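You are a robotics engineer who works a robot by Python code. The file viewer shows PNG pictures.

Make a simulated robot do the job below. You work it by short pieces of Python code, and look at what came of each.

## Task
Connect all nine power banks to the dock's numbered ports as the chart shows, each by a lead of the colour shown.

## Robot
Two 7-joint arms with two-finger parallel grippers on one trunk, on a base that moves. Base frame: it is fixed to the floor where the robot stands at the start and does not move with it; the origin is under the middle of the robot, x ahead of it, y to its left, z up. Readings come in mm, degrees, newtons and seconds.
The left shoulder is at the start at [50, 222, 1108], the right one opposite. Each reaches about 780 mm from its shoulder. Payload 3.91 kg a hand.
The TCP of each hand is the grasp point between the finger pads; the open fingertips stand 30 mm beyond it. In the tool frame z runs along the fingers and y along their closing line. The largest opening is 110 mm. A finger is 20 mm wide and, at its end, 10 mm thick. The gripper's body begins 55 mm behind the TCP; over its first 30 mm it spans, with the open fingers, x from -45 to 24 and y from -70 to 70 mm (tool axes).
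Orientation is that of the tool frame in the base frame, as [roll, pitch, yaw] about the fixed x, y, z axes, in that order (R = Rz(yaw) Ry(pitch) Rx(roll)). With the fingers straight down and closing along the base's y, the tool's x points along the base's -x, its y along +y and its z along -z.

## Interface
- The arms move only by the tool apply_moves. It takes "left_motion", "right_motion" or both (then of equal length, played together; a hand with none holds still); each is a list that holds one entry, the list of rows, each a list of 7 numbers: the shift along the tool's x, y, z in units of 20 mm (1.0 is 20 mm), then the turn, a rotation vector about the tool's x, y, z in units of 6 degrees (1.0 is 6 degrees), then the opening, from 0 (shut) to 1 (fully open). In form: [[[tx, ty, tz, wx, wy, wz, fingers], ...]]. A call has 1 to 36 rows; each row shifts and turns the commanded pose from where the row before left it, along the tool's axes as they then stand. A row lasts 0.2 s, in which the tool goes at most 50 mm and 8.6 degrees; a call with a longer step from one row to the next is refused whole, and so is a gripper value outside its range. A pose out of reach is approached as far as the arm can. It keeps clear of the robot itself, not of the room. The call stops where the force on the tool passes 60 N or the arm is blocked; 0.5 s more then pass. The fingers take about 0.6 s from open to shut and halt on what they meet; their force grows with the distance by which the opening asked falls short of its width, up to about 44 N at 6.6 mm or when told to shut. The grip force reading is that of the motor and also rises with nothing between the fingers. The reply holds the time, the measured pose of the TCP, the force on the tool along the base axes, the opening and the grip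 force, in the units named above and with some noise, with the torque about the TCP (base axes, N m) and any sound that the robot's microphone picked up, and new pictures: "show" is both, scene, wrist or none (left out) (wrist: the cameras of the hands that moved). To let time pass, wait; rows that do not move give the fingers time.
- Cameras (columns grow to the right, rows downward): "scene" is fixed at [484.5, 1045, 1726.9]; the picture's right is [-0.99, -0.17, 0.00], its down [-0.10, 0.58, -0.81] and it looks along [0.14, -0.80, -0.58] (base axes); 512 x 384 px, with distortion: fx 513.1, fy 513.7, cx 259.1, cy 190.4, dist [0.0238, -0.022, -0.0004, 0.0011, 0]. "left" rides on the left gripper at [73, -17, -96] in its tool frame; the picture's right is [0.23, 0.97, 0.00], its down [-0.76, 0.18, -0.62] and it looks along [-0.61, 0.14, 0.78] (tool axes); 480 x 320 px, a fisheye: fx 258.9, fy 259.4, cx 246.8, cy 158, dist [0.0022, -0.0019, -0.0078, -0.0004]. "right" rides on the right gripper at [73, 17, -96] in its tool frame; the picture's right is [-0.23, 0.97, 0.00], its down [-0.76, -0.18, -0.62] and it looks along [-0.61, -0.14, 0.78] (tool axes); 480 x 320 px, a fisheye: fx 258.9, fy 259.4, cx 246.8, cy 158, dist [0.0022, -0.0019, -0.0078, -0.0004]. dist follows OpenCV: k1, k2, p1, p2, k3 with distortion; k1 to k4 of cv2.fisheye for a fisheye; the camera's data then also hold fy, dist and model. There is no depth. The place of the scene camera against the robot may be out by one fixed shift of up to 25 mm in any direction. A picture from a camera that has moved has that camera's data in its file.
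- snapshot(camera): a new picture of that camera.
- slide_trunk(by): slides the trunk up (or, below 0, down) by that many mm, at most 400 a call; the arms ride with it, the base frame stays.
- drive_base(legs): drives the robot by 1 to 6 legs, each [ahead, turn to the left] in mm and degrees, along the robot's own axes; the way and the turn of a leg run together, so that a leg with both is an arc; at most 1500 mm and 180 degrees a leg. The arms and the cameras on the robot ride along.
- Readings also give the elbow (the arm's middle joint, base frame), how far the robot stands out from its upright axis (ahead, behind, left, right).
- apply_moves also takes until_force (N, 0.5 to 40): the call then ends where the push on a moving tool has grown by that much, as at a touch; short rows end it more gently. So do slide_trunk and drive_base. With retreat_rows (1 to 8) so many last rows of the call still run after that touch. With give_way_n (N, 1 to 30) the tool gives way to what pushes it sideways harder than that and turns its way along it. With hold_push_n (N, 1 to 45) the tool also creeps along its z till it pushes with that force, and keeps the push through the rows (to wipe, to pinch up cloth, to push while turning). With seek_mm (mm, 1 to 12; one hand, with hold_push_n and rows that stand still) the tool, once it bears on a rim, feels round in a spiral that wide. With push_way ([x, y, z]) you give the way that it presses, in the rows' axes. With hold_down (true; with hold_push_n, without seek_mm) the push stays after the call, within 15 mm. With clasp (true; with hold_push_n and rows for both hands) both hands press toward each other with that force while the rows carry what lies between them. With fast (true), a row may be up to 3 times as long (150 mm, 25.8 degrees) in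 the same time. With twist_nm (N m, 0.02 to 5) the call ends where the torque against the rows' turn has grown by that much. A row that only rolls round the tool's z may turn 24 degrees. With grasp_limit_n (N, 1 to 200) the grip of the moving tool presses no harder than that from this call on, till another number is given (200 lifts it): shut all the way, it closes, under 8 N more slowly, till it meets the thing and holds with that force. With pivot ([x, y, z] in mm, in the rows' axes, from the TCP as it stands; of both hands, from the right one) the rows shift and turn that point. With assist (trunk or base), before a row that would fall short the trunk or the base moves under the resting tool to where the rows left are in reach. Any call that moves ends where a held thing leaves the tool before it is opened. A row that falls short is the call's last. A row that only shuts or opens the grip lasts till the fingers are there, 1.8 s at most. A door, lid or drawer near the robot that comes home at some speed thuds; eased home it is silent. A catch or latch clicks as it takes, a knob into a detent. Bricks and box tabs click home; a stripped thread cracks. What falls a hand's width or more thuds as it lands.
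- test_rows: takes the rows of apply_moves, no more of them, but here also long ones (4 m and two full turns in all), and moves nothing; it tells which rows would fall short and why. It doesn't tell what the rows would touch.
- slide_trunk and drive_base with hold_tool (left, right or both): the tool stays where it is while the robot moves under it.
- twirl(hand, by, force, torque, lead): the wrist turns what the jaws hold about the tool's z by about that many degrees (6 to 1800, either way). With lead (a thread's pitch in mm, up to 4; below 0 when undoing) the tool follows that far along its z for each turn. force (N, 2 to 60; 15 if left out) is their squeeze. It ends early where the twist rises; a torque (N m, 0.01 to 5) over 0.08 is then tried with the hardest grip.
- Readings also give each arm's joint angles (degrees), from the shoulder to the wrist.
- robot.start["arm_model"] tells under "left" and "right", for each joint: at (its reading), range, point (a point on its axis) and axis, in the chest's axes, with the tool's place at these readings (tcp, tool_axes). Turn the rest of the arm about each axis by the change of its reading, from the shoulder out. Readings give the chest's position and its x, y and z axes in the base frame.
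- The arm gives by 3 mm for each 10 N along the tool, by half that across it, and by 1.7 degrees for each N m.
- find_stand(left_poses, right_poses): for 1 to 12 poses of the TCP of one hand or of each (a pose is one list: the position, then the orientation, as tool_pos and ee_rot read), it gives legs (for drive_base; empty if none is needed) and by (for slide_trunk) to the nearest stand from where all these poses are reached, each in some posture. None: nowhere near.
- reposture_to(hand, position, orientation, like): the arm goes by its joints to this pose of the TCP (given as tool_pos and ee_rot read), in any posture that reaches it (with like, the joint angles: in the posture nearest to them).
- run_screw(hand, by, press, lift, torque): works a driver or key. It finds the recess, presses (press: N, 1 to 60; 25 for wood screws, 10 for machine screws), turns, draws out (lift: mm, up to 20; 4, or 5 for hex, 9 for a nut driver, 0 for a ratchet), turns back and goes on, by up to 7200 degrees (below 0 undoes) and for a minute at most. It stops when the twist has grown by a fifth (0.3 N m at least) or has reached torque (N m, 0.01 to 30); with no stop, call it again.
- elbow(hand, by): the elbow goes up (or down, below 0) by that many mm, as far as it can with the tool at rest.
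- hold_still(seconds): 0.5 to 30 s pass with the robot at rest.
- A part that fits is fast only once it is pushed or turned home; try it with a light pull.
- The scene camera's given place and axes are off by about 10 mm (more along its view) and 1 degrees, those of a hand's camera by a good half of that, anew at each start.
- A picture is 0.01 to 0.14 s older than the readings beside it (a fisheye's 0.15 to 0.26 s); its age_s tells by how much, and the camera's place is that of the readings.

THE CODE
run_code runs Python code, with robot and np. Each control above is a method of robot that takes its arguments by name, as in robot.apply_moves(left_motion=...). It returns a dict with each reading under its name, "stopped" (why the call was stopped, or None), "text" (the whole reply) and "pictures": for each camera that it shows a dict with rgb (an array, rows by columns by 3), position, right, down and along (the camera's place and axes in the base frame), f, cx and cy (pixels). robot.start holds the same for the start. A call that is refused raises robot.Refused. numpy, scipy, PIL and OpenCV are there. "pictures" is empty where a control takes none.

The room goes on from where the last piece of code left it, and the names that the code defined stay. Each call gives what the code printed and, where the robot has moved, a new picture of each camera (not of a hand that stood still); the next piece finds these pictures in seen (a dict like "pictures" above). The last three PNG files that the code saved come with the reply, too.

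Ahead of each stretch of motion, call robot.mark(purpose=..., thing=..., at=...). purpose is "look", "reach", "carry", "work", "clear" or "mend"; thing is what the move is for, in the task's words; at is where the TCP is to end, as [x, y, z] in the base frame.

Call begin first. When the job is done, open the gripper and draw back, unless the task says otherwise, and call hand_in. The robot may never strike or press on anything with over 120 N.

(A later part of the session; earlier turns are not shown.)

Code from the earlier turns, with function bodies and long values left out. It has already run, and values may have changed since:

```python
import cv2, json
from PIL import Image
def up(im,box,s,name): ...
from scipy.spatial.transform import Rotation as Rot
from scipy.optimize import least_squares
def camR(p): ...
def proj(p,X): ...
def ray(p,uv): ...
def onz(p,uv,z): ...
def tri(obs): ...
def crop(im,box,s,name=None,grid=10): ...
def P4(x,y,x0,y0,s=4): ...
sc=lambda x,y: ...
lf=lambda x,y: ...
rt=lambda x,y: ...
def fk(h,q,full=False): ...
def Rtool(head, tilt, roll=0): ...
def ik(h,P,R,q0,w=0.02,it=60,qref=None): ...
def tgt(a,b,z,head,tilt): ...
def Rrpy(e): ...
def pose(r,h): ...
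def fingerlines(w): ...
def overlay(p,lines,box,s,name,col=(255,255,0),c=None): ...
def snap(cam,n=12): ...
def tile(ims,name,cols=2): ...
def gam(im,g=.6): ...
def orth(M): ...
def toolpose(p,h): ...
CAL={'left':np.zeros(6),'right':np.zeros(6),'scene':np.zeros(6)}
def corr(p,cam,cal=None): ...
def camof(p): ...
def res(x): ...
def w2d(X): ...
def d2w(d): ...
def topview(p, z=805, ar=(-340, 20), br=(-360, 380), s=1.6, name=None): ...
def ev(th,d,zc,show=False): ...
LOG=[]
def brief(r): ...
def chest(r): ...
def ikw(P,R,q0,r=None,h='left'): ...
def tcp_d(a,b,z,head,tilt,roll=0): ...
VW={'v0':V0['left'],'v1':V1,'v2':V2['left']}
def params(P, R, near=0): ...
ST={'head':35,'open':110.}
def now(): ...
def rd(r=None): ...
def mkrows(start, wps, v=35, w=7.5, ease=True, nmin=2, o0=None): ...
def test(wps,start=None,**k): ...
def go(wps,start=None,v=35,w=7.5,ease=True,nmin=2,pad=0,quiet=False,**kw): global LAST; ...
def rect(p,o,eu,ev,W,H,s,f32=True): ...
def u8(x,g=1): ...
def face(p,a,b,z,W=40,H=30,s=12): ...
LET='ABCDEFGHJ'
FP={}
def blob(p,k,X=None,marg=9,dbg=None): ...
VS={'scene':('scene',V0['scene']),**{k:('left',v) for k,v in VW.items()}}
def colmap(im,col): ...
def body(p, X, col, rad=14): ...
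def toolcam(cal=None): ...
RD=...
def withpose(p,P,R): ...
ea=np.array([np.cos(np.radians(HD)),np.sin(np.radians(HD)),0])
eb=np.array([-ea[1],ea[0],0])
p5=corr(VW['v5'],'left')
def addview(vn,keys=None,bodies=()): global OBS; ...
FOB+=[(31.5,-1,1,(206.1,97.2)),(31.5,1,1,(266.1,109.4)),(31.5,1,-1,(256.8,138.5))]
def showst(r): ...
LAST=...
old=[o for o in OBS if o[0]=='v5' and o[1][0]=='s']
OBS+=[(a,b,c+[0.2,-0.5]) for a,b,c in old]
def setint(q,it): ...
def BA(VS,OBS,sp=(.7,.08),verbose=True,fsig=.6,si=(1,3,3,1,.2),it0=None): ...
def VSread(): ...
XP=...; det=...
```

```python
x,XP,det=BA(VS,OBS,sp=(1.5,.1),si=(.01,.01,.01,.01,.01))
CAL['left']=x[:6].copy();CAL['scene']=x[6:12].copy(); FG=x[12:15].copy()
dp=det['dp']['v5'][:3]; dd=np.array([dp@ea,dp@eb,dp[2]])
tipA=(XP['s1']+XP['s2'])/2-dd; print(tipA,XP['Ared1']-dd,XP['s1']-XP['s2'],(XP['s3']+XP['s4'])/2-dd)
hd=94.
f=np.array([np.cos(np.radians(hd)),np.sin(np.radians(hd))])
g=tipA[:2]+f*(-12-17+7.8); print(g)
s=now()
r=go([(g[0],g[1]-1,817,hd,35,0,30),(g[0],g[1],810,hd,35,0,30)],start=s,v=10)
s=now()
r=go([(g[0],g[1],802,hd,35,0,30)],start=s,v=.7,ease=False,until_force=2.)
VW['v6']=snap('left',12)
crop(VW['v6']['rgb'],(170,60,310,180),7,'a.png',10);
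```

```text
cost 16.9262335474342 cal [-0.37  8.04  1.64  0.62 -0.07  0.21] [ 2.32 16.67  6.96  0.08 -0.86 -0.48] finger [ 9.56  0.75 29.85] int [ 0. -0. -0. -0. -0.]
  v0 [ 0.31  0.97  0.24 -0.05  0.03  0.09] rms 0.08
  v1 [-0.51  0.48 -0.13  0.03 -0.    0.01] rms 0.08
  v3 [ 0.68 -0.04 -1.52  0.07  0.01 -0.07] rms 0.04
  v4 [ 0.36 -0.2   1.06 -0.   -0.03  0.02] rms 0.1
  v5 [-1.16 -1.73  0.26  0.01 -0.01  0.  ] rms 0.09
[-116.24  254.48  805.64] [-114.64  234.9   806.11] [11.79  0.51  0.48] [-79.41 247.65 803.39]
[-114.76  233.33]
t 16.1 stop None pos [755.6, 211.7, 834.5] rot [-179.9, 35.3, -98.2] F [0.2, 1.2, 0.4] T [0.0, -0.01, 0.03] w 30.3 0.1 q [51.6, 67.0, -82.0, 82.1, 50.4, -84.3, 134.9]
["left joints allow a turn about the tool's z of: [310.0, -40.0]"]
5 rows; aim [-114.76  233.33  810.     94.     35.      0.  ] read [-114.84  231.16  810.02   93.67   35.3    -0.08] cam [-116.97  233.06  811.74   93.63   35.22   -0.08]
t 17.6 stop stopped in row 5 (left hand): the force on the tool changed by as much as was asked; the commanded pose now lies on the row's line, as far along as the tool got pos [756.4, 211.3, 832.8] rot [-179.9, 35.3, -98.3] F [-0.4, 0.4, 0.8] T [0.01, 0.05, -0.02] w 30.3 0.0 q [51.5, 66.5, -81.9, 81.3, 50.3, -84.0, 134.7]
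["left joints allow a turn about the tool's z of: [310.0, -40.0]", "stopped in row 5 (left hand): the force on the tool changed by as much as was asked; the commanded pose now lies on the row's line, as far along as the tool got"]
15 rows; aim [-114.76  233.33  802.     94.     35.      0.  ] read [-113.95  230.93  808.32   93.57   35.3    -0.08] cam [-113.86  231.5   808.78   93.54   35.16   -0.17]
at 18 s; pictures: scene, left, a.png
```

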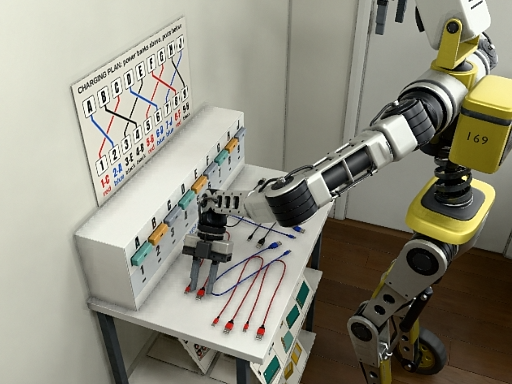

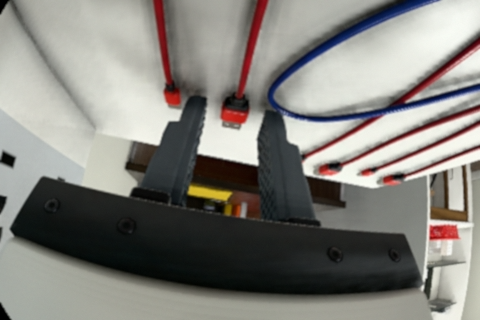

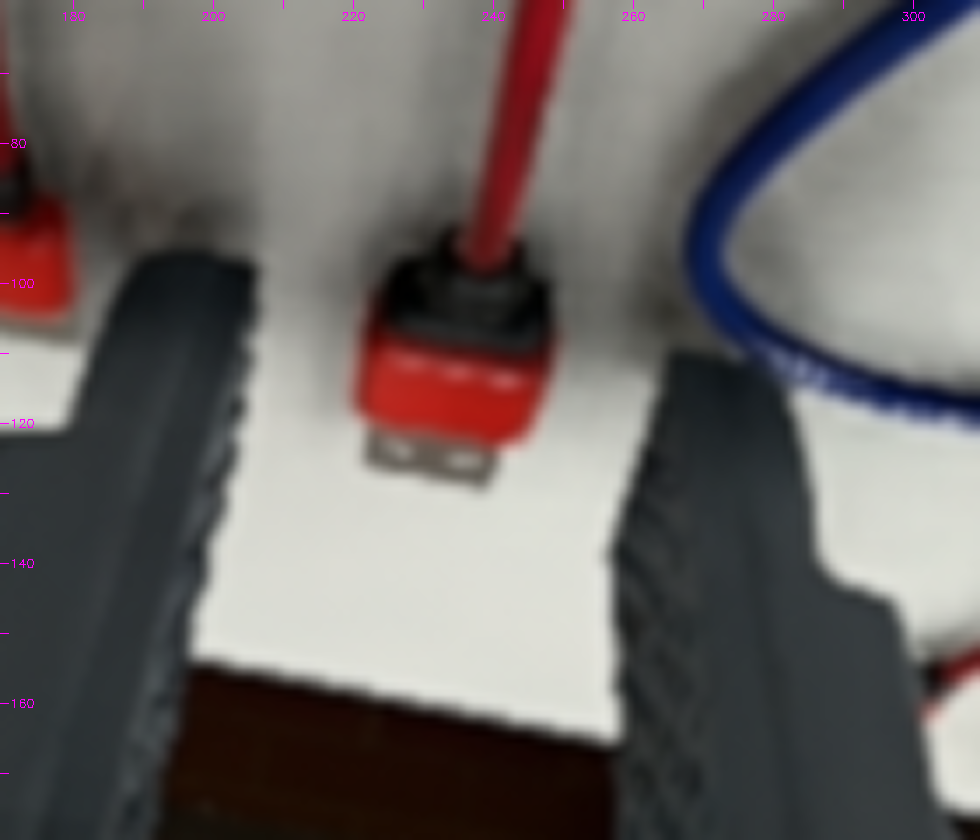

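```python
pc,Rc=chest(LAST)
for t,(P,R),(Pc,Rc2),q in LOG:
    p,r_=fk('left',q); print(t,'cam-read',Pc-P,np.degrees(Rot.from_matrix(Rc2@R.T).as_rotvec()),'fk-read',pc+Rc@p-P)
print(LAST['text'])
RD['v6']=(LAST['left_tool_pos'],LAST['left_ee_rot'])
addview('v6',bodies=['Ared1'])
cp=lambda x,y,x0=170,y0=60,s=7: np.array([x/s-.5+x0,y/s-.5+y0])
OBS+=[('v6','s1',cp(363,467)),('v6','s2',cp(488,491))]
for V_ in(VS,VSread()):
    x,XP,det=BA(V_,OBS,sp=(1.5,.1),si=(.01,.01,.01,.01,.01)); print(XP['Ared1'],XP['s1'],XP['s2'])
p6=corr(VW['v6'],'left')
crop(gam(VW['v6']['rgb']),(0,110,120,240),7,'a.png',10);
```

```text
11.3 cam-read [-2.5   2.03  1.17] [-0.03  0.15  0.11] fk-read [-1.44  0.69 -0.13]
13.3 cam-read [0.01 1.47 0.89] [-0.19 -0.01  0.02] fk-read [-0.58 -0.97 -0.67]
16.1 cam-read [-1.69  2.34  1.74] [-0.08  0.01 -0.03] fk-read [-0.57 -0.37 -0.57]
17.6 cam-read [0.16 0.6  0.51] [-0.15 -0.07 -0.03] fk-read [ 0.67 -0.71 -0.87]
time: 17.6
left_tool_pos: [756.4, 211.3, 832.8]
left_ee_rot: [-179.9, 35.3, -98.3]
left_force: [-0.4, 0.4, 0.8]
left_wrist_torque: [0.01, 0.05, -0.02]
left_grip_width: 30.3
left_grip_force: 0.0
left_joint angles: [51.5, 66.5, -81.9, 81.3, 50.3, -84.0, 134.7]
left_elbow: [549.7, 261.7, 1131.4]
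right_tool_pos: [355.6, -314.8, 1320.2]
right_ee_rot: [179.9, 0.0, 152.6]
right_force: [0.0, -0.4, -0.1]
right_wrist_torque: [0.01, 0.0, 0.02]
right_grip_width: 110.2
right_grip_force: 0.1
right_joint angles: [126.8, 33.2, -67.6, 108.2, -42.7, 114.9, -87.4]
right_elbow: [236.0, -542.8, 1373.9]
left joints allow a turn about the tool's z of: [310.0, -40.0]
trunk travel left (down, up): [-457.0, 26.0]
robot x, y, heading: [180.4, -97.7, -27.6]
stands out: [455.0, 293.0, 569.0, 437.0]
chest position: [182.6, -96.4, 1214.0]
chest axes: [[0.8869, -0.4619, 0.0001], [0.4619, 0.8869, 0.0001], [-0.0001, -0.0001, 1.0]]
stopped in row 5 (left hand): the force on the tool changed by as much as was asked; the commanded pose now lies on the row's line, as far along as the tool got
v6 ['Ared1 2.3']
cost 17.474219606557746 cal [-0.34  8.01  1.7   0.65 -0.08  0.21] [ 2.27 16.84  7.21  0.09 -0.85 -0.49] finger [ 9.56  0.74 29.85] int [ 0. -0. -0. -0. -0.]
  v0 [ 0.31  0.98  0.23 -0.05  0.03  0.09] rms 0.08
  v1 [-0.53  0.48 -0.12  0.03 -0.    0.01] rms 0.08
  v3 [ 0.81  0.01 -1.46  0.07  0.01 -0.07] rms 0.04
  v4 [ 0.57 -0.13  1.1  -0.   -0.03  0.02] rms 0.12
  v5 [-0.91 -1.65  0.32  0.   -0.01  0.  ] rms 0.08
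  v6 [-0.6  -0.22 -0.16 -0.   -0.   -0.  ] rms 0.16
[-115.07  233.27  806.41] [-110.96  253.04  806.08] [-122.67  252.39  805.82]
cost 16.485544605287842 cal [-0.28  8.3   1.61  0.66  0.06  0.1 ] [ 4.86 15.02  5.77  0.14 -0.91 -0.57] finger [ 9.57  0.74 29.74] int [ 0. -0. -0. -0. -0.]
  v0 [ 0.74 -0.1  -0.31 -0.04  0.   -0.01] rms 0.07
  v1 [ 0.32 -0.4   0.59  0.02 -0.07 -0.03] rms 0.08
  v3 [-0.8  -0.11 -0.28  0.03  0.05 -0.02] rms 0.04
  v4 [-0.99  1.68  0.63 -0.02 -0.01  0.05] rms 0.13
  v5 [-0.18 -0.73  0.14 -0.   -0.01  0.01] rms 0.1
  v6 [ 0.31 -0.41 -0.43 -0.   -0.   -0.  ] rms 0.15
[-114.2   232.77  805.68] [-110.03  251.97  805.66] [-121.69  251.32  805.46]
at 18 s; pictures: a.png
```

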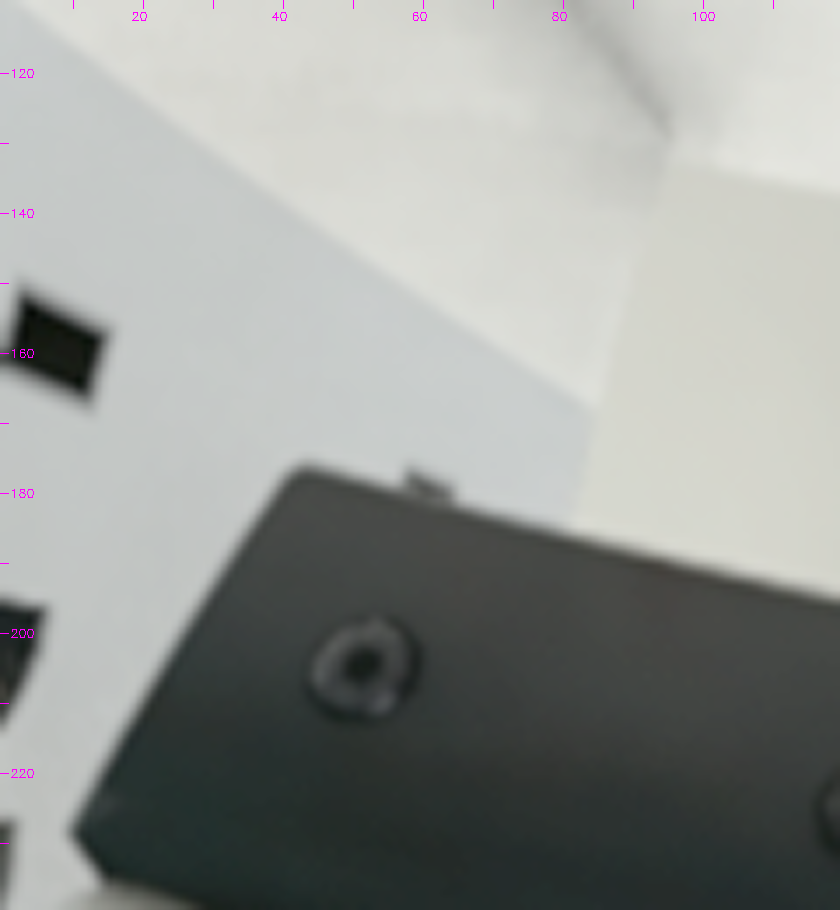

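```python
CAL['left']=x[:6].copy();CAL['scene']=x[6:12].copy(); FG=x[12:15].copy()
def view(name,n=12):
    p=snap('left',n); VW[name]=p; RD[name]=(LAST['left_tool_pos'],LAST['left_ee_rot'])
    return corr(withpose(p,*pose(LAST,'left')),'left')
r=go([(-114.6,230.9,802,94,35,0,30)],v=.7,ease=False,until_force=4.)
p7=view('v7')
crop(p7['rgb'],(170,60,310,180),7,'a.png',10);
```

```text
t 19.0 stop stopped in row 4 (left hand): the force on the tool changed by as much as was asked; the commanded pose now lies on the row's line, as far along as the tool got pos [756.3, 211.3, 832.8] rot [-179.9, 35.3, -98.3] F [-0.4, 0.2, 0.9] T [0.02, 0.05, 0.0] w 30.3 0.1 q [51.4, 66.6, -81.8, 81.4, 50.3, -84.1, 134.8]
["left joints allow a turn about the tool's z of: [310.0, -40.0]", "stopped in row 4 (left hand): the force on the tool changed by as much as was asked; the commanded pose now lies on the row's line, as far along as the tool got"]
10 rows; aim [-114.6  230.9  802.    94.    35.     0. ] read [-114.05  230.91  808.32   93.57   35.3    -0.08] cam [-113.95  231.38  808.78   93.54   35.16   -0.17]
at 19 s; pictures: scene, a.png
```

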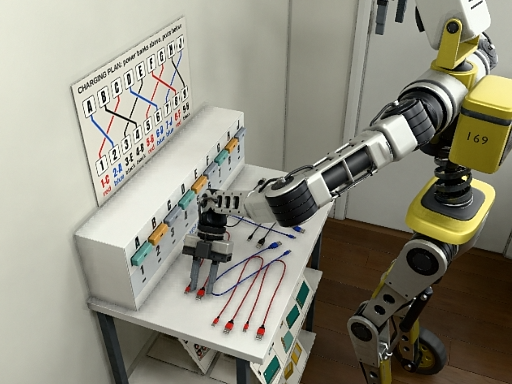

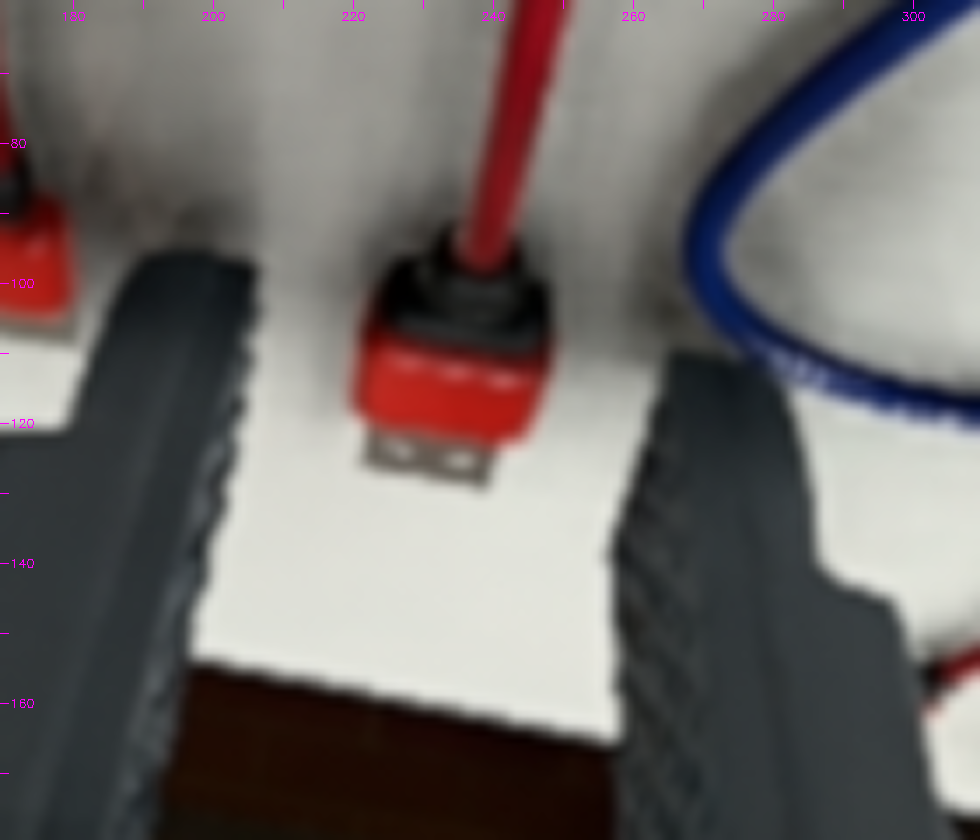

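```python
p5=corr(withpose(VW['v5'],RD['v5'][0],Rrpy(RD['v5'][1])),'left')
def drawtop(im,lines,ar,br,s,col=(255,255,0)):
    for a,b in lines:
        A=w2d(a);B=w2d(b)
        cv2.line(im,(int((br[1]-A[1])*s),int((ar[1]-A[0])*s)),(int((br[1]-B[1])*s),int((ar[1]-B[0])*s)),col,1,cv2.LINE_AA)
    return im
P,R=pose(LAST,'left'); ar=(-165,-75);br=(190,260)
L=fingerlines(31.8)@R.T+P
ims=[drawtop(topview(p,802,ar,br,8),L[[0,1,2,3,8,9,10,11]],ar,br,8) for p in(p5,p7)]
tile(ims,'a.png')
```

```text
at 19 s; pictures: a.png
```

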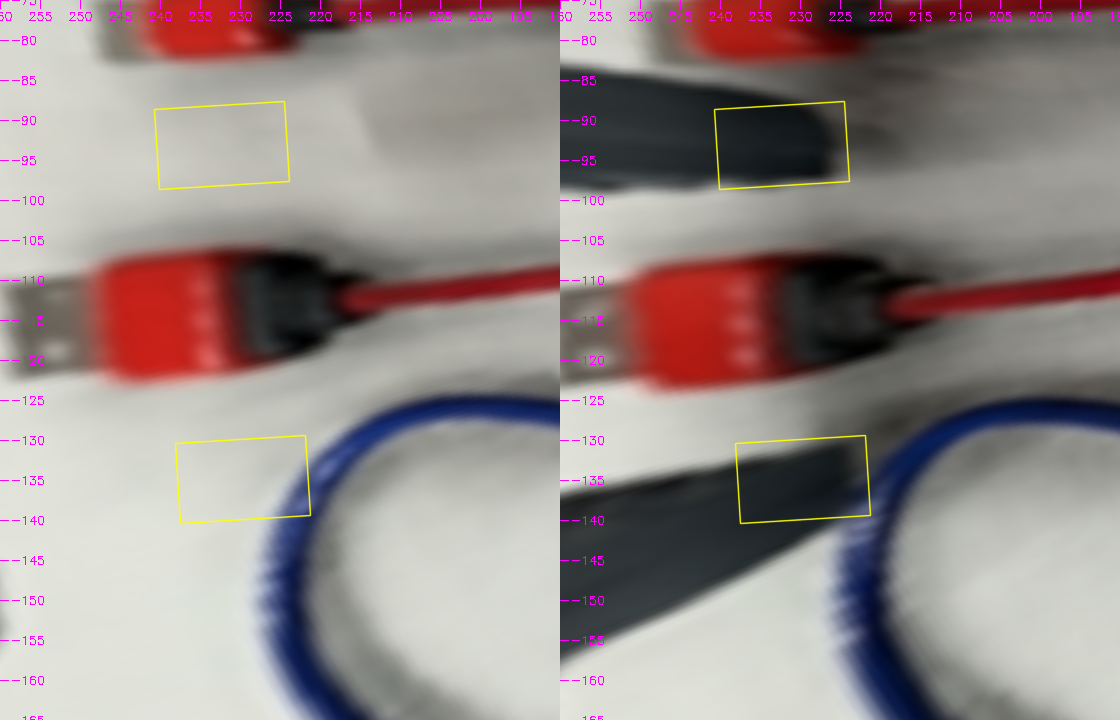

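```python
r=go([(-114.6,231.6,809.2,94,35,0,20)],nmin=2,pad=1)
r=go([(-114.6,231.6,803,94,35,0,20)],v=.7,ease=False,until_force=4.)
p8=view('v8')
crop(p8['rgb'],(170,60,310,180),7,'a.png',10);
```

```text
t 19.7 stop None pos [756.6, 212.0, 834.1] rot [-179.7, 34.6, -97.6] F [-0.2, 0.2, 0.0] T [-0.01, 0.0, 0.01] w 19.6 0.0 q [51.3, 67.0, -81.5, 81.8, 50.8, -84.0, 135.0]
["left joints allow a turn about the tool's z of: [310.0, -40.0]"]
3 rows; aim [-114.6  231.6  809.2   94.    35.     0. ] read [-113.98  231.35  809.41   94.15   34.6    -0.25] cam [-115.96  232.42  810.33   94.15   34.72   -0.28]
t 22.0 stop stopped in row 9 (left hand): the force on the tool changed by as much as was asked; the commanded pose now lies on the row's line, as far along as the tool got pos [756.8, 210.7, 830.2] rot [179.5, 35.0, -98.0] F [0.0, 0.1, 0.5] T [-0.07, -0.03, 0.01] w 19.6 0.0 q [51.2, 66.1, -81.6, 80.6, 50.7, -84.3, 134.6]
["left joints allow a turn about the tool's z of: [310.0, -40.0]", "stopped in row 9 (left hand): the force on the tool changed by as much as was asked; the commanded pose now lies on the row's line, as far along as the tool got"]
10 rows; aim [-114.6  231.6  803.    94.    35.     0. ] read [-113.83  230.27  805.63   94.21   35.      0.41] cam [-115.1   231.41  807.76   94.09   35.03    0.43]
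at 22 s; pictures: scene, left, a.png
```

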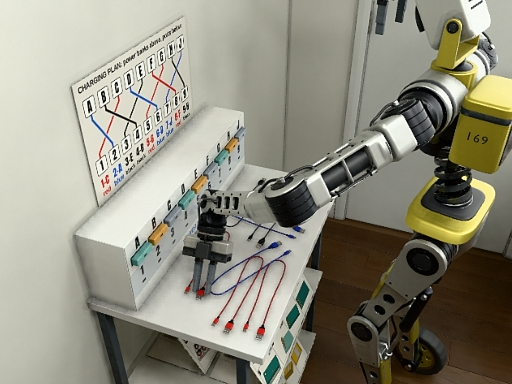

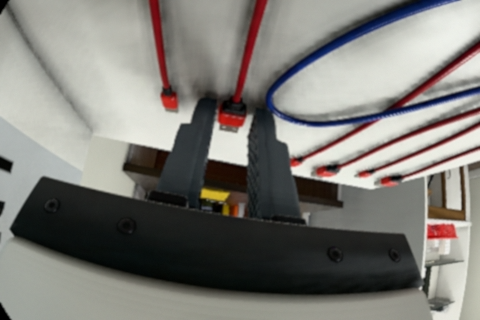

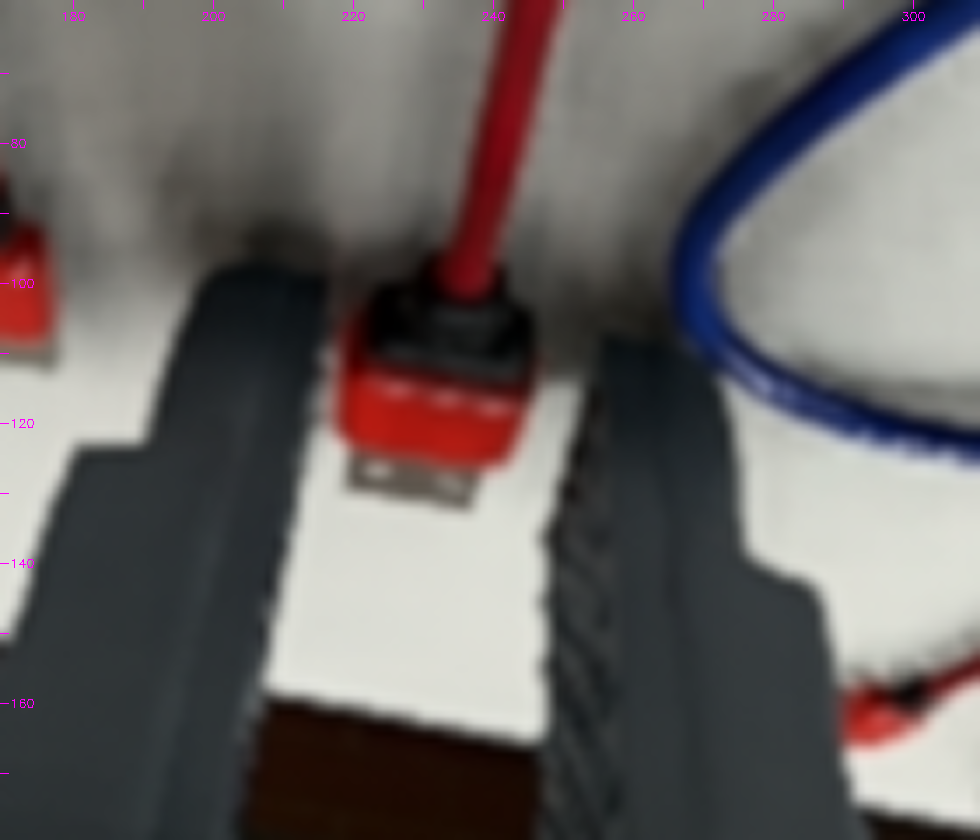

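```python
def hitz(p,uv,z): return w2d(onz(p,uv,z))
print('open',hitz(p8,[cp(346,489),cp(470,509)],805.7),hitz(p7,[cp(363,467),cp(488,491)],805.7))
s=rd()
r=go([(s[0],s[1],s[2]+.2,s[3],s[4],s[5],0)],nmin=1,ease=False,pad=1)
p9=view('v9')
crop(p9['rgb'],(170,60,310,180),7,'a.png',10);
```

```text
open [[-109.44  251.4   805.7 ]
 [-120.63  249.92  805.7 ]] [[-110.66  253.03  805.7 ]
 [-122.26  252.27  805.7 ]]
t 22.7 stop None pos [756.9, 212.3, 830.3] rot [179.5, 35.0, -98.0] F [0.8, 0.3, -0.3] T [-0.03, -0.02, 0.01] w 14.6 43.8 q [51.1, 66.2, -81.6, 80.6, 50.7, -84.1, 134.5]
["left joints allow a turn about the tool's z of: [310.0, -40.0]"]
2 rows; aim [-113.83  230.27  805.83   94.21   35.      0.41] read [-114.06  231.86  805.73   94.21   35.      0.41] cam [-116.09  231.36  807.68   94.1    35.09    0.38]
at 23 s; pictures: scene, left, a.png
```

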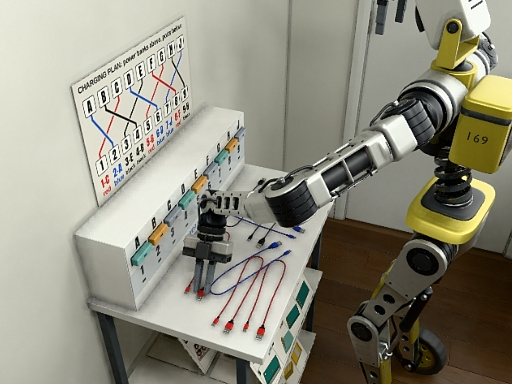

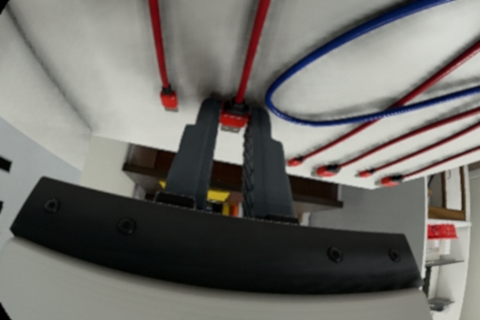

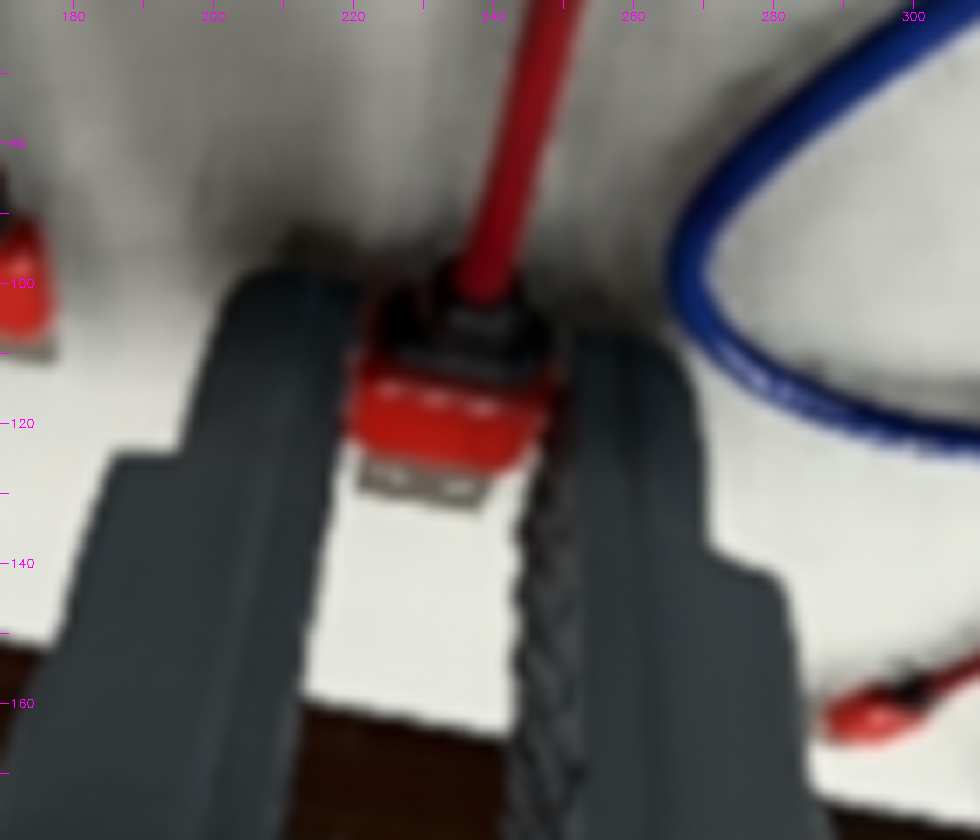

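```python
wps=[(-114,232,826,92,35,0,0),(-98,260,864,48,35,0,0),(-60,285,867,6,35,0,0),(-35,287.5,863,0,35,0,0)]
ST['aim']=np.array([-114.8,231.3,806.5,94.15,35,0.2])
t=test(wps,start=ST['aim'])
if 'every row' in t['text']:
    robot.mark(purpose='carry',thing='red lead, large plug to port 1',at=tcp_d(-12,287.5,863,0,35)[0].round().tolist())
    r=go(wps,start=ST['aim'],pad=1)
    p10=view('v10')
    crop(p10['rgb'],(170,60,310,180),7,'a.png',10);
```

```text
15 rows every row is in reach
t 26.1 stop None pos [831.9, 273.2, 886.9] rot [-179.9, 35.4, 168.3] F [0.5, -0.1, 0.7] T [0.0, 0.01, -0.02] w 14.9 44.1 q [44.1, 89.1, -78.7, 77.7, 94.7, -20.9, 4.4]
["left joints allow a turn about the tool's z of: [170.0, -170.0]"]
16 rows; aim [-35.  287.5 863.    0.   35.    0. ] read [-34.44 289.81 862.45   0.17  35.4   -0.08] cam [-36.35 289.5  864.45   0.18  35.3    0.  ]
at 27 s; pictures: scene, left, a.png
```

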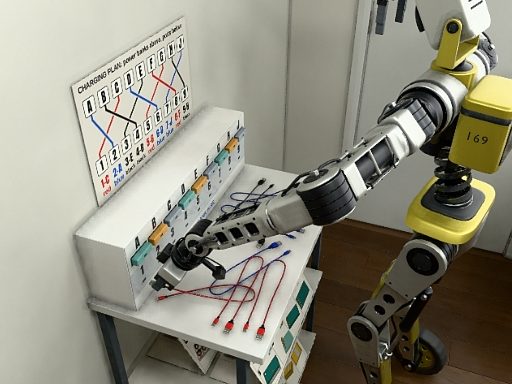

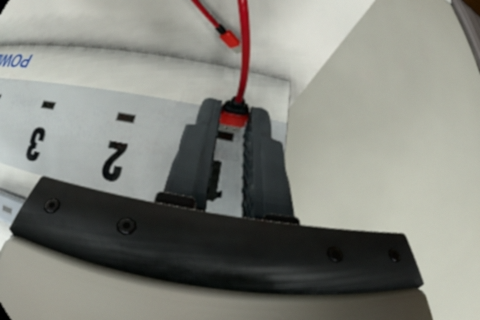

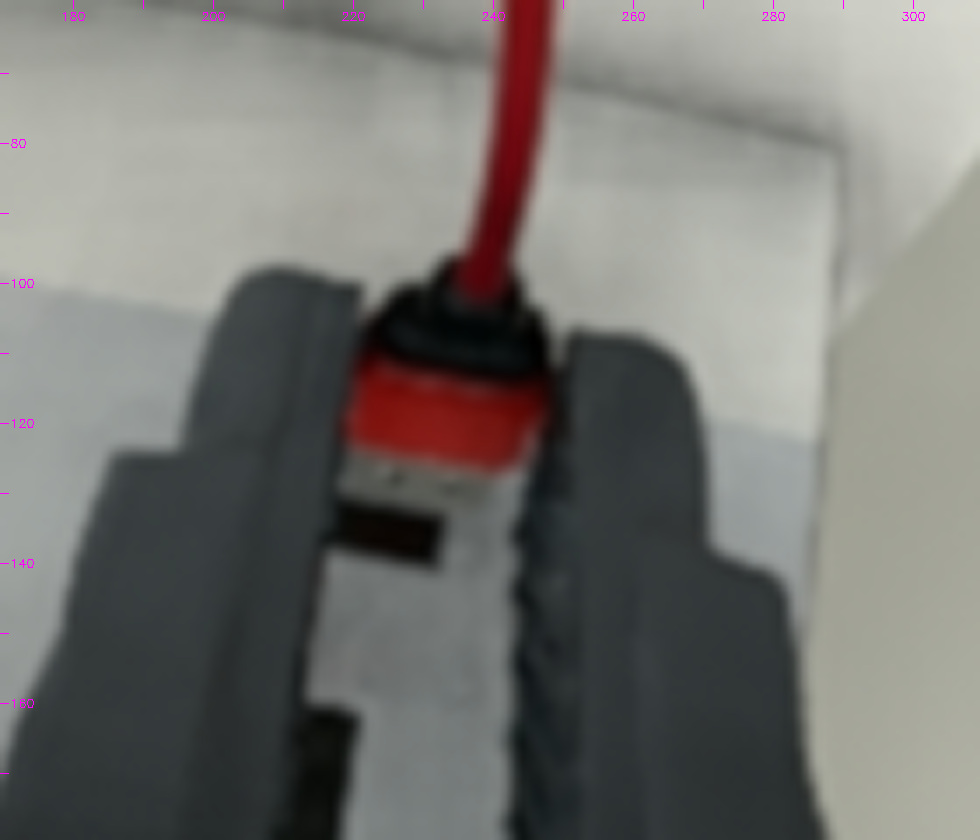

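```python
addview('v10',keys=['p2','p3','n2','n3','p4','cD','cC'])
FOB+=[(14.9,-1,1,cp(361,283)),(14.9,1,1,cp(569,326))]
x,XP,det=BA(VSread(),OBS,sp=(1.2,.1),si=(.01,.01,.01,.01,.01)); print(det['fing'].ravel())
for k in XP:
    if k[0] in 'pcn': print(k,XP[k],end='; ')
Image.fromarray(u8(face(p10,0,215,870,260,100,5)[0])).save('a.png')
im=p10['f32'];c=crop(np.clip((im-60)*3,0,255).astype(np.uint8),(205,110,255,150),16,grid=5)
tile([c,crop(p9['rgb'],(205,110,255,150),16,grid=5)],'b.png')
```

```text
v10 ['p2[0.8 1.7]77', 'p3[1.1 1.4]75', 'n2[0.8 1. ]252', 'n3[0.9 0.7]245']
cost 18.637637797619938 cal [-0.1   8.46  1.24  0.67  0.12  0.1 ] [ 6.31 15.2   5.14  0.1  -0.97 -0.58] finger [ 9.59  0.78 29.58] int [ 0. -0. -0. -0. -0.]
  v0 [ 0.66 -0.1  -0.36 -0.03 -0.   -0.02] rms 0.08
  v1 [ 0.23 -0.29  0.45  0.02 -0.07 -0.04] rms 0.08
  v3 [-0.51 -0.38 -0.18  0.03  0.06 -0.03] rms 0.04
  v4 [-0.6   1.46  0.66 -0.01 -0.02  0.06] rms 0.14
  v5 [-0.02 -0.89  0.35 -0.01 -0.01  0.01] rms 0.1
  v6 [ 0.5  -0.32 -0.3  -0.   -0.   -0.  ] rms 0.16
  v10 [-0.62  0.6  -0.44 -0.01  0.01  0.  ] rms 0.08
[-0.1  -0.29  0.19  0.06 -0.06  0.07 -0.42 -0.38 -0.09  0.09  0.36  0.88  0.06  0.12 -0.06  0.48 -0.27 -0.04 -0.22 -0.16  0.32 -1.12 -0.02  0.11  0.27  0.  ]
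cA [-13.16 288.66 944.1 ]; cB [-13.85 216.01 944.53]; cC [-14.03 144.53 944.48]; cD [-13.91  72.76 944.2 ]; cE [-14.48   0.92 944.52]; cF [-14.14 -71.1  943.91]; cG [ -14.77 -142.03  944.51]; cH [ -15.21 -214.38  944.91]; cJ [ -14.76 -286.78  943.67]; n1 [  3.16 287.45 892.63]; n2 [  3.08 216.39 891.72]; n3 [  2.8  144.05 891.62]; n4 [  2.64  72.14 891.73]; n5 [  2.49   1.04 891.82]; n6 [  2.27 -70.11 891.56]; n8 [   1.92 -214.4   892.82]; n9 [   1.53 -285.92  892.06]; p1 [  2.6  288.   859.63]; p2 [  2.72 216.47 859.25]; p3 [  2.35 144.49 859.34]; p4 [  2.37  72.47 859.06]; p5 [  2.06   0.71 859.27]; p6 [  2.21 -71.16 858.31]; p7 [   1.64 -142.3   859.65]; p8 [   1.25 -214.33  859.61]; p9 [   1.32 -285.73  858.99];
at 27 s; pictures: a.png, b.png
```

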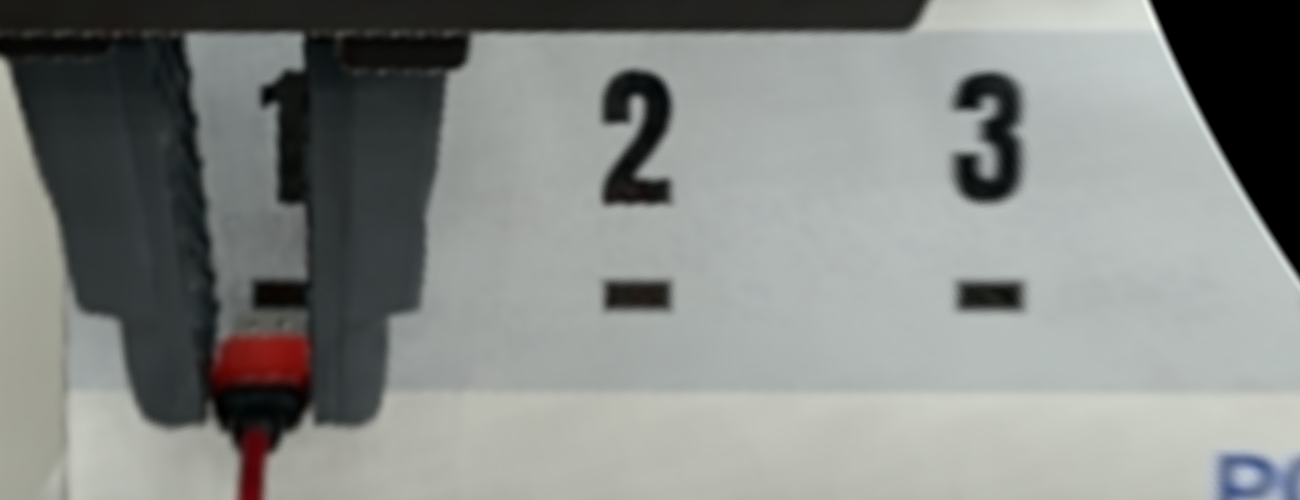

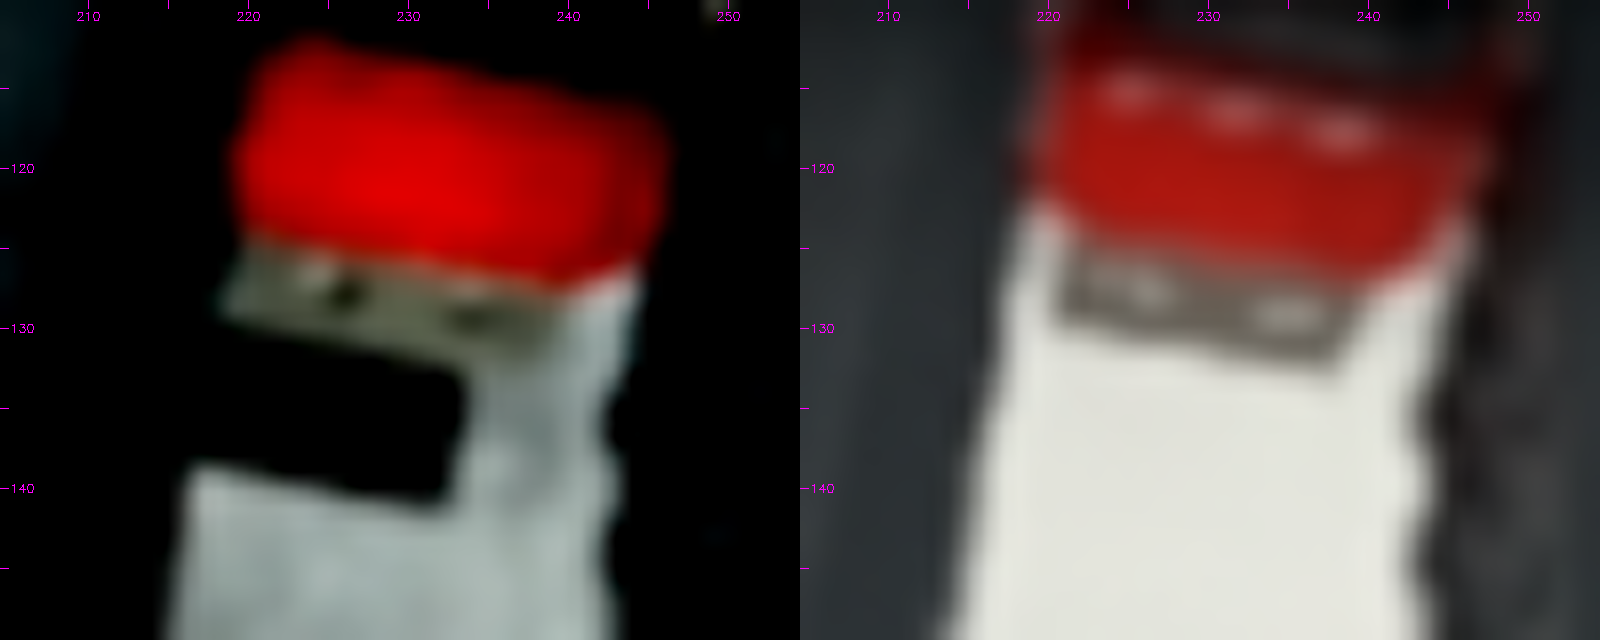

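```python
CAL['left']=x[:6].copy();CAL['scene']=x[6:12].copy(); FG=x[12:15].copy()
Ww={k:d2w(XP[k] if k in XP else FP[k]) for k in FP}; aimW=tcp_d(*ST['aim'])
pp=np.array([Ww['p%d'%k] for k in range(1,10)]); m=np.polyfit(np.arange(4,-5,-1),pp,1)
HD=np.degrees(np.arctan2(-m[0][0],m[0][1])); ea=np.array([np.cos(np.radians(HD)),np.sin(np.radians(HD)),0]);eb=np.array([-ea[1],ea[0],0]);O5=np.r_[m[1][:2],0]
ST['aim']=params(*aimW,0)
for k in Ww: FP[k]=w2d(Ww[k])
PITCH=71.85;ZP=859.3;ZC=944.4;AC=-16.5
for k in range(9):
    b=(4-k)*PITCH
    FP['p%d'%(k+1)]=np.array([0,b,ZP]);FP['c'+LET[k]]=np.array([AC,b,ZC]);FP['l'+LET[k]]=np.array([0,b,976.3])
    if k in(1,2): FP['n%d'%(k+1)]=np.array([0.3,b,ZP])+(XP['n%d'%(k+1)]-XP['p%d'%(k+1)])*[0,1,1]
    else: FP['n%d'%(k+1)]=np.array([0.3,b,891.8])
print(HD,O5,ST['aim'],FP['p1'],FP['n2'],FP['n3'])
def shift(p,dp,dr=(0,0,0)):
    q=dict(p); dR=Rot.from_rotvec(np.radians(dr)).as_matrix()
    q['position']=p['P']+dp+dR@(p['position']-p['P']); q['P']=p['P']+dp; q['R']=dR@p['R']
    for a in('right','down','along'): q[a]=dR@p[a]
    return q
def locate(p,keys,extra=(),verbose=True):
    ob=[(FP[k],m[0],.2 if k[0] in 'pc' else .35,k) for k in keys for m in [blob(p,k)] if m is not None]+list(extra)
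    X=d2w([o[0] for o in ob]);uv=np.array([o[1] for o in ob]);sg=np.array([o[2] for o in ob])
    def res(x): return np.r_[((proj(shift(p,x[:3],x[3:]),X)-uv)/sg[:,None]).ravel(),x[:3]/2,x[3:]/.12]
    s=least_squares(res,np.zeros(6),loss='soft_l1',f_scale=2); q=shift(p,s.x[:3],s.x[3:])
    if verbose: print('locate',[o[3] for o in ob],'dp',np.array([s.x[:3]@ea,s.x[:3]@eb,s.x[2]]),s.x[3:],'res',(proj(q,X)-uv).ravel())
    return q
def rv(name): return corr(withpose(VW[name],RD[name][0],Rrpy(RD[name][1])),'left')
def tip_tool(uv,fwd,tilt=35):
    # point on the pixel's ray that lies fwd mm ahead of the fingertips' middle; gives (fwd,left,up) and tool coords
    tc=toolcam(); r=ray(tc,uv)[0]; R=Rtool(0,tilt); o=R@(tc['position']-[0,0,30]); d=R@r
    X=o+d*(fwd-o[0])/d[0]; return X,R.T@X+[0,0,30]
for fw in(19,21,23):
    a,b=tip_tool((220.2,129.6),fw)[0],tip_tool((238.3,132.6),fw)[0]; print(fw,a,b,np.linalg.norm(a-b))
q10=locate(rv('v10'),['p2','p3','n2','n3'])
print('true',params(q10['P'],q10['R']))
# port 1's visible corner (its left top corner as seen from the front)
print(proj(q10,d2w(FP['p1']+[0,6.5,2.75])),proj(q10,d2w(FP['p1']+[0,6.5,-2.75])))
Xt=tip_tool((229.2,131.1),21)[1]; print('tip top',w2d(q10['P']+q10['R']@Xt))
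```

```text
-12.071605302172996 [824.94 -20.54   0.  ] [-37.8  286.45 863.     0.15  35.     0.  ] [  0.  287.4 859.3] [  0.3  215.47 891.77] [  0.3  143.26 891.57]
19 [19.   -5.15  0.93] [19.    6.33  0.64] 11.486881706621581
21 [21.   -5.11  0.14] [21.    6.53 -0.16] 11.639760332831585
23 [23.   -5.06 -0.65] [23.    6.73 -0.95] 11.792638959041588
locate ['p2', 'p3', 'n2', 'n3'] dp [-0.44  0.32 -0.54] [0.   0.01 0.02] res [-0.02 -0.1   0.07 -0.02 -0.08  0.2  -0.02  0.15]
true [-37.69 289.09 861.91   0.33  35.39  -0.08]
[[231.87 140.51]] [[233.07 133.19]]
tip top [-16.7  289.87 862.05]
at 27 s; pictures: none, as the robot has not moved
```

```python
def rel(ds,o=None,**kw):
    a=ST['aim'].copy(); o=ST['open'] if o is None else o
    ds=np.atleast_2d(np.array(ds,float)); wps=[]
    for d in ds:
        d=np.r_[d,np.zeros(6-len(d))]; wps.append((*(a+d),o))
    return go(wps,start=a,**kw)
r=rel([(7,-2.4,-.4,-.3),(13.5,-2.5,-.4,-.3)],v=6,pad=1)
q=locate(view('v11'),['p2','p3','n2','n3'])
print('true',params(q['P'],q['R']),'tip top',w2d(q['P']+q['R']@Xt))
crop(q['rgb'],(190,90,280,170),10,'a.png',5);
```

```text
t 27.6 stop None pos [843.1, 266.2, 886.9] rot [-179.8, 34.9, 167.8] F [0.1, 0.6, -0.2] T [0.01, 0.0, -0.02] w 14.9 43.9 q [45.2, 86.7, -77.4, 74.6, 95.8, -23.6, 1.9]
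["left joints allow a turn about the tool's z of: [170.0, -170.0]"]
5 rows; aim [-24.3  283.95 862.6   -0.15  35.     0.  ] read [-25.05 284.05 862.3   -0.24  34.9   -0.16] cam [-26.03 284.85 863.61  -0.13  34.83  -0.17]
locate ['p2', 'p3', 'n2', 'n3'] dp [ 0.64  1.73 -0.46] [-0.02  0.01  0.04] res [-0.01 -0.12  0.08  0.02 -0.08  0.12 -0.04  0.21]
true [-24.4  285.78 861.83  -0.2   34.9   -0.19] tip top [ -3.4  286.37 861.8 ]
at 28 s; pictures: scene, left, a.png
```

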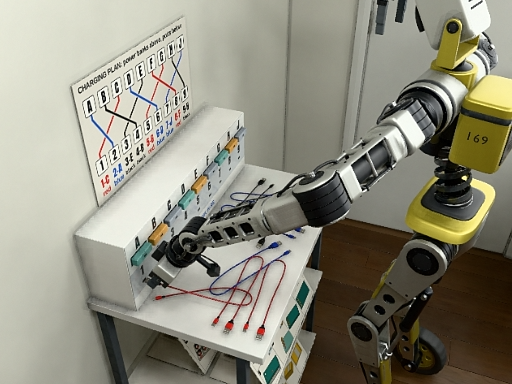

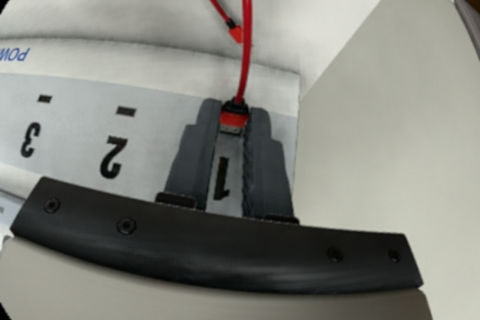

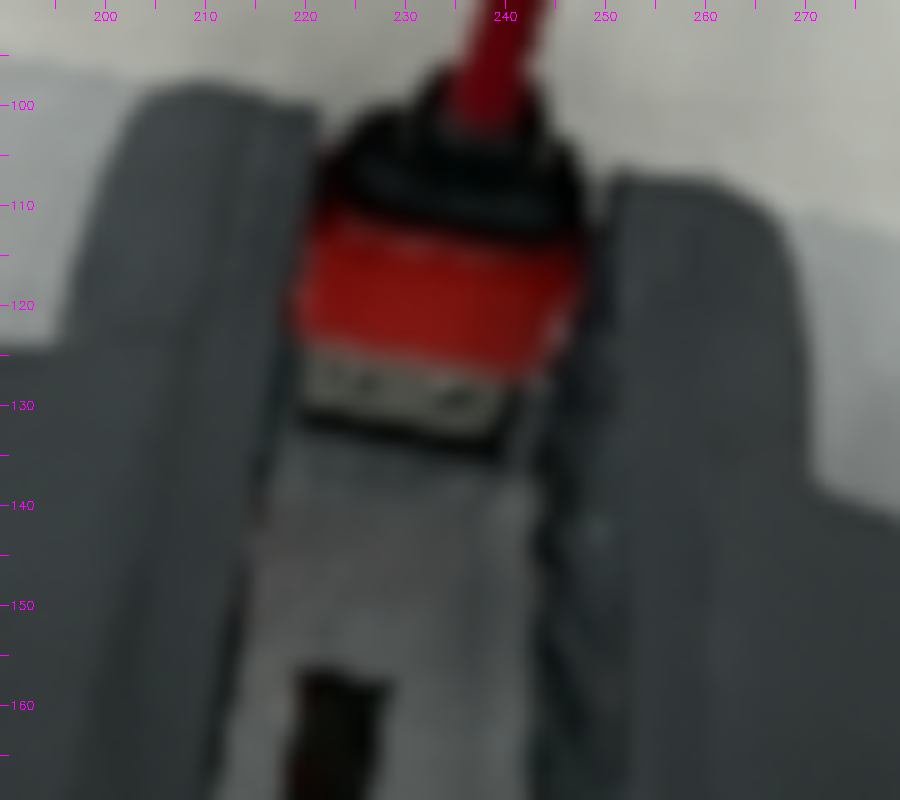

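```python
robot.mark(purpose='work',thing='push the red lead into port 1',at=tcp_d(-10,287,862,0,35)[0].round().tolist())
r=rel([(2,.7,-.1),(15,.7,-.1)],v=1.2,ease=False,until_force=8)
q=locate(view('v12'),['p2','p3','n2','n3'])
print('true',params(q['P'],q['R']),'tip top',w2d(q['P']+q['R']@Xt))
crop(gam(q['rgb'],.7),(190,90,280,170),10,'a.png',5);
```

```text
t 30.9 stop stopped in row 13 (left hand): the force on the tool changed by as much as was asked; the commanded pose now lies on the row's line, as far along as the tool got pos [855.1, 266.3, 885.5] rot [179.9, 34.6, 167.8] F [-1.6, 0.5, 0.2] T [0.03, 0.0, 0.0] w 14.9 44.1 q [45.9, 84.4, -76.3, 71.4, 96.0, -25.6, 0.3]
["left joints allow a turn about the tool's z of: [170.0, -170.0]", "stopped in row 13 (left hand): the force on the tool changed by as much as was asked; the commanded pose now lies on the row's line, as far along as the tool got"]
13 rows; aim [ -9.3  284.65 862.5   -0.15  35.     0.  ] read [-13.46 286.81 860.81  -0.07  34.6    0.08] cam [-14.77 286.71 863.4   -0.12  34.56   0.2 ]
locate ['p2', 'p3', 'n2'] dp [ 0.02 -0.01  0.61] [-0. -0.  0.] res [ 0.03 -0.   -0.    0.01 -0.07 -0.  ]
true [-13.44 286.8  861.42  -0.07  34.6    0.08] tip top [  7.56 287.44 861.28]
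at 31 s; pictures: scene, left, a.png
```

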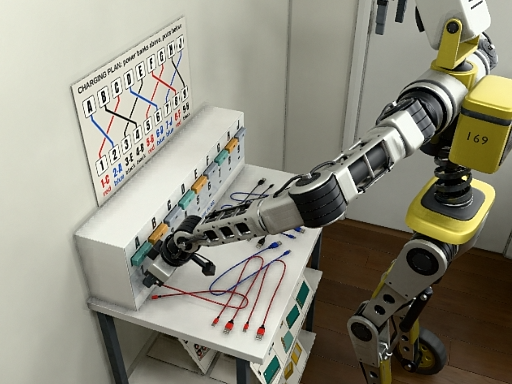

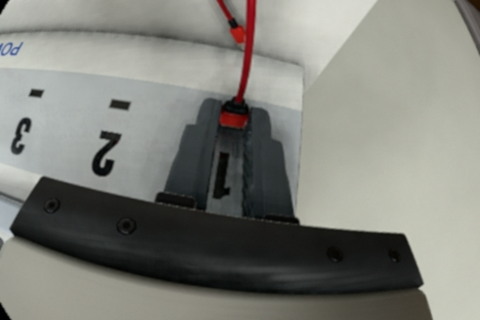

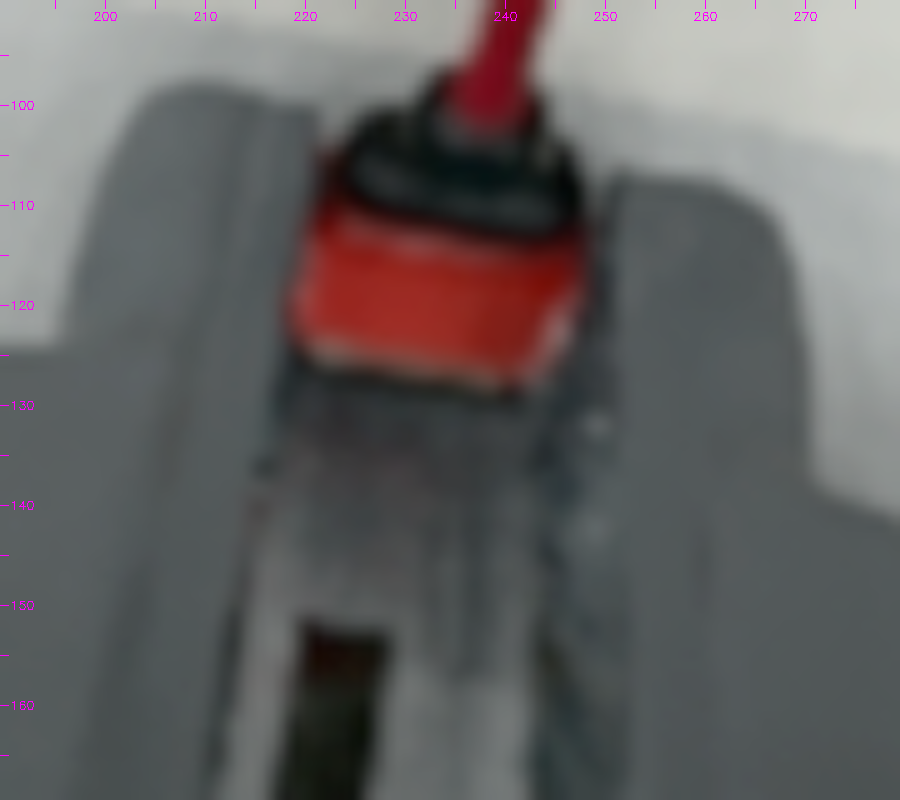

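```python
ST['aim']=np.array([-13.6,284.65,862.5,-0.15,35,0])
r=rel([(9,0,0)],v=.9,ease=False,until_force=20)
q=locate(view('v13'),['p2','p3','n2','n3'])
print('true',params(q['P'],q['R']),'tip top',w2d(q['P']+q['R']@Xt))
crop(gam(q['rgb'],.7),(190,90,280,170),10,'a.png',5);
```

```text
t 33.5 stop None pos [859.0, 264.2, 887.5] rot [179.7, 34.4, 167.7] F [-10.7, 2.3, 2.4] T [0.05, 0.24, 0.01] w 14.9 44.5 q [46.3, 83.2, -75.7, 69.6, 96.4, -26.8, -0.8]
["left joints allow a turn about the tool's z of: [170.0, -170.0]", 'heard: snap']
11 rows; aim [ -4.6  284.65 862.5   -0.15  35.     0.  ] read [ -9.29 285.65 862.75  -0.06  34.4    0.25] cam [ -9.04 286.57 862.81  -0.12  34.34   0.2 ]
locate ['p2', 'p3', 'n2'] dp [ 0.35  1.44 -1.19] [-0.04  0.01  0.02] res [ 0.03 -0.05 -0.02  0.07  0.01 -0.06]
true [ -8.94 287.08 861.56  -0.04  34.4    0.21] tip top [ 12.06 287.74 861.35]
at 34 s; pictures: scene, left, a.png
```

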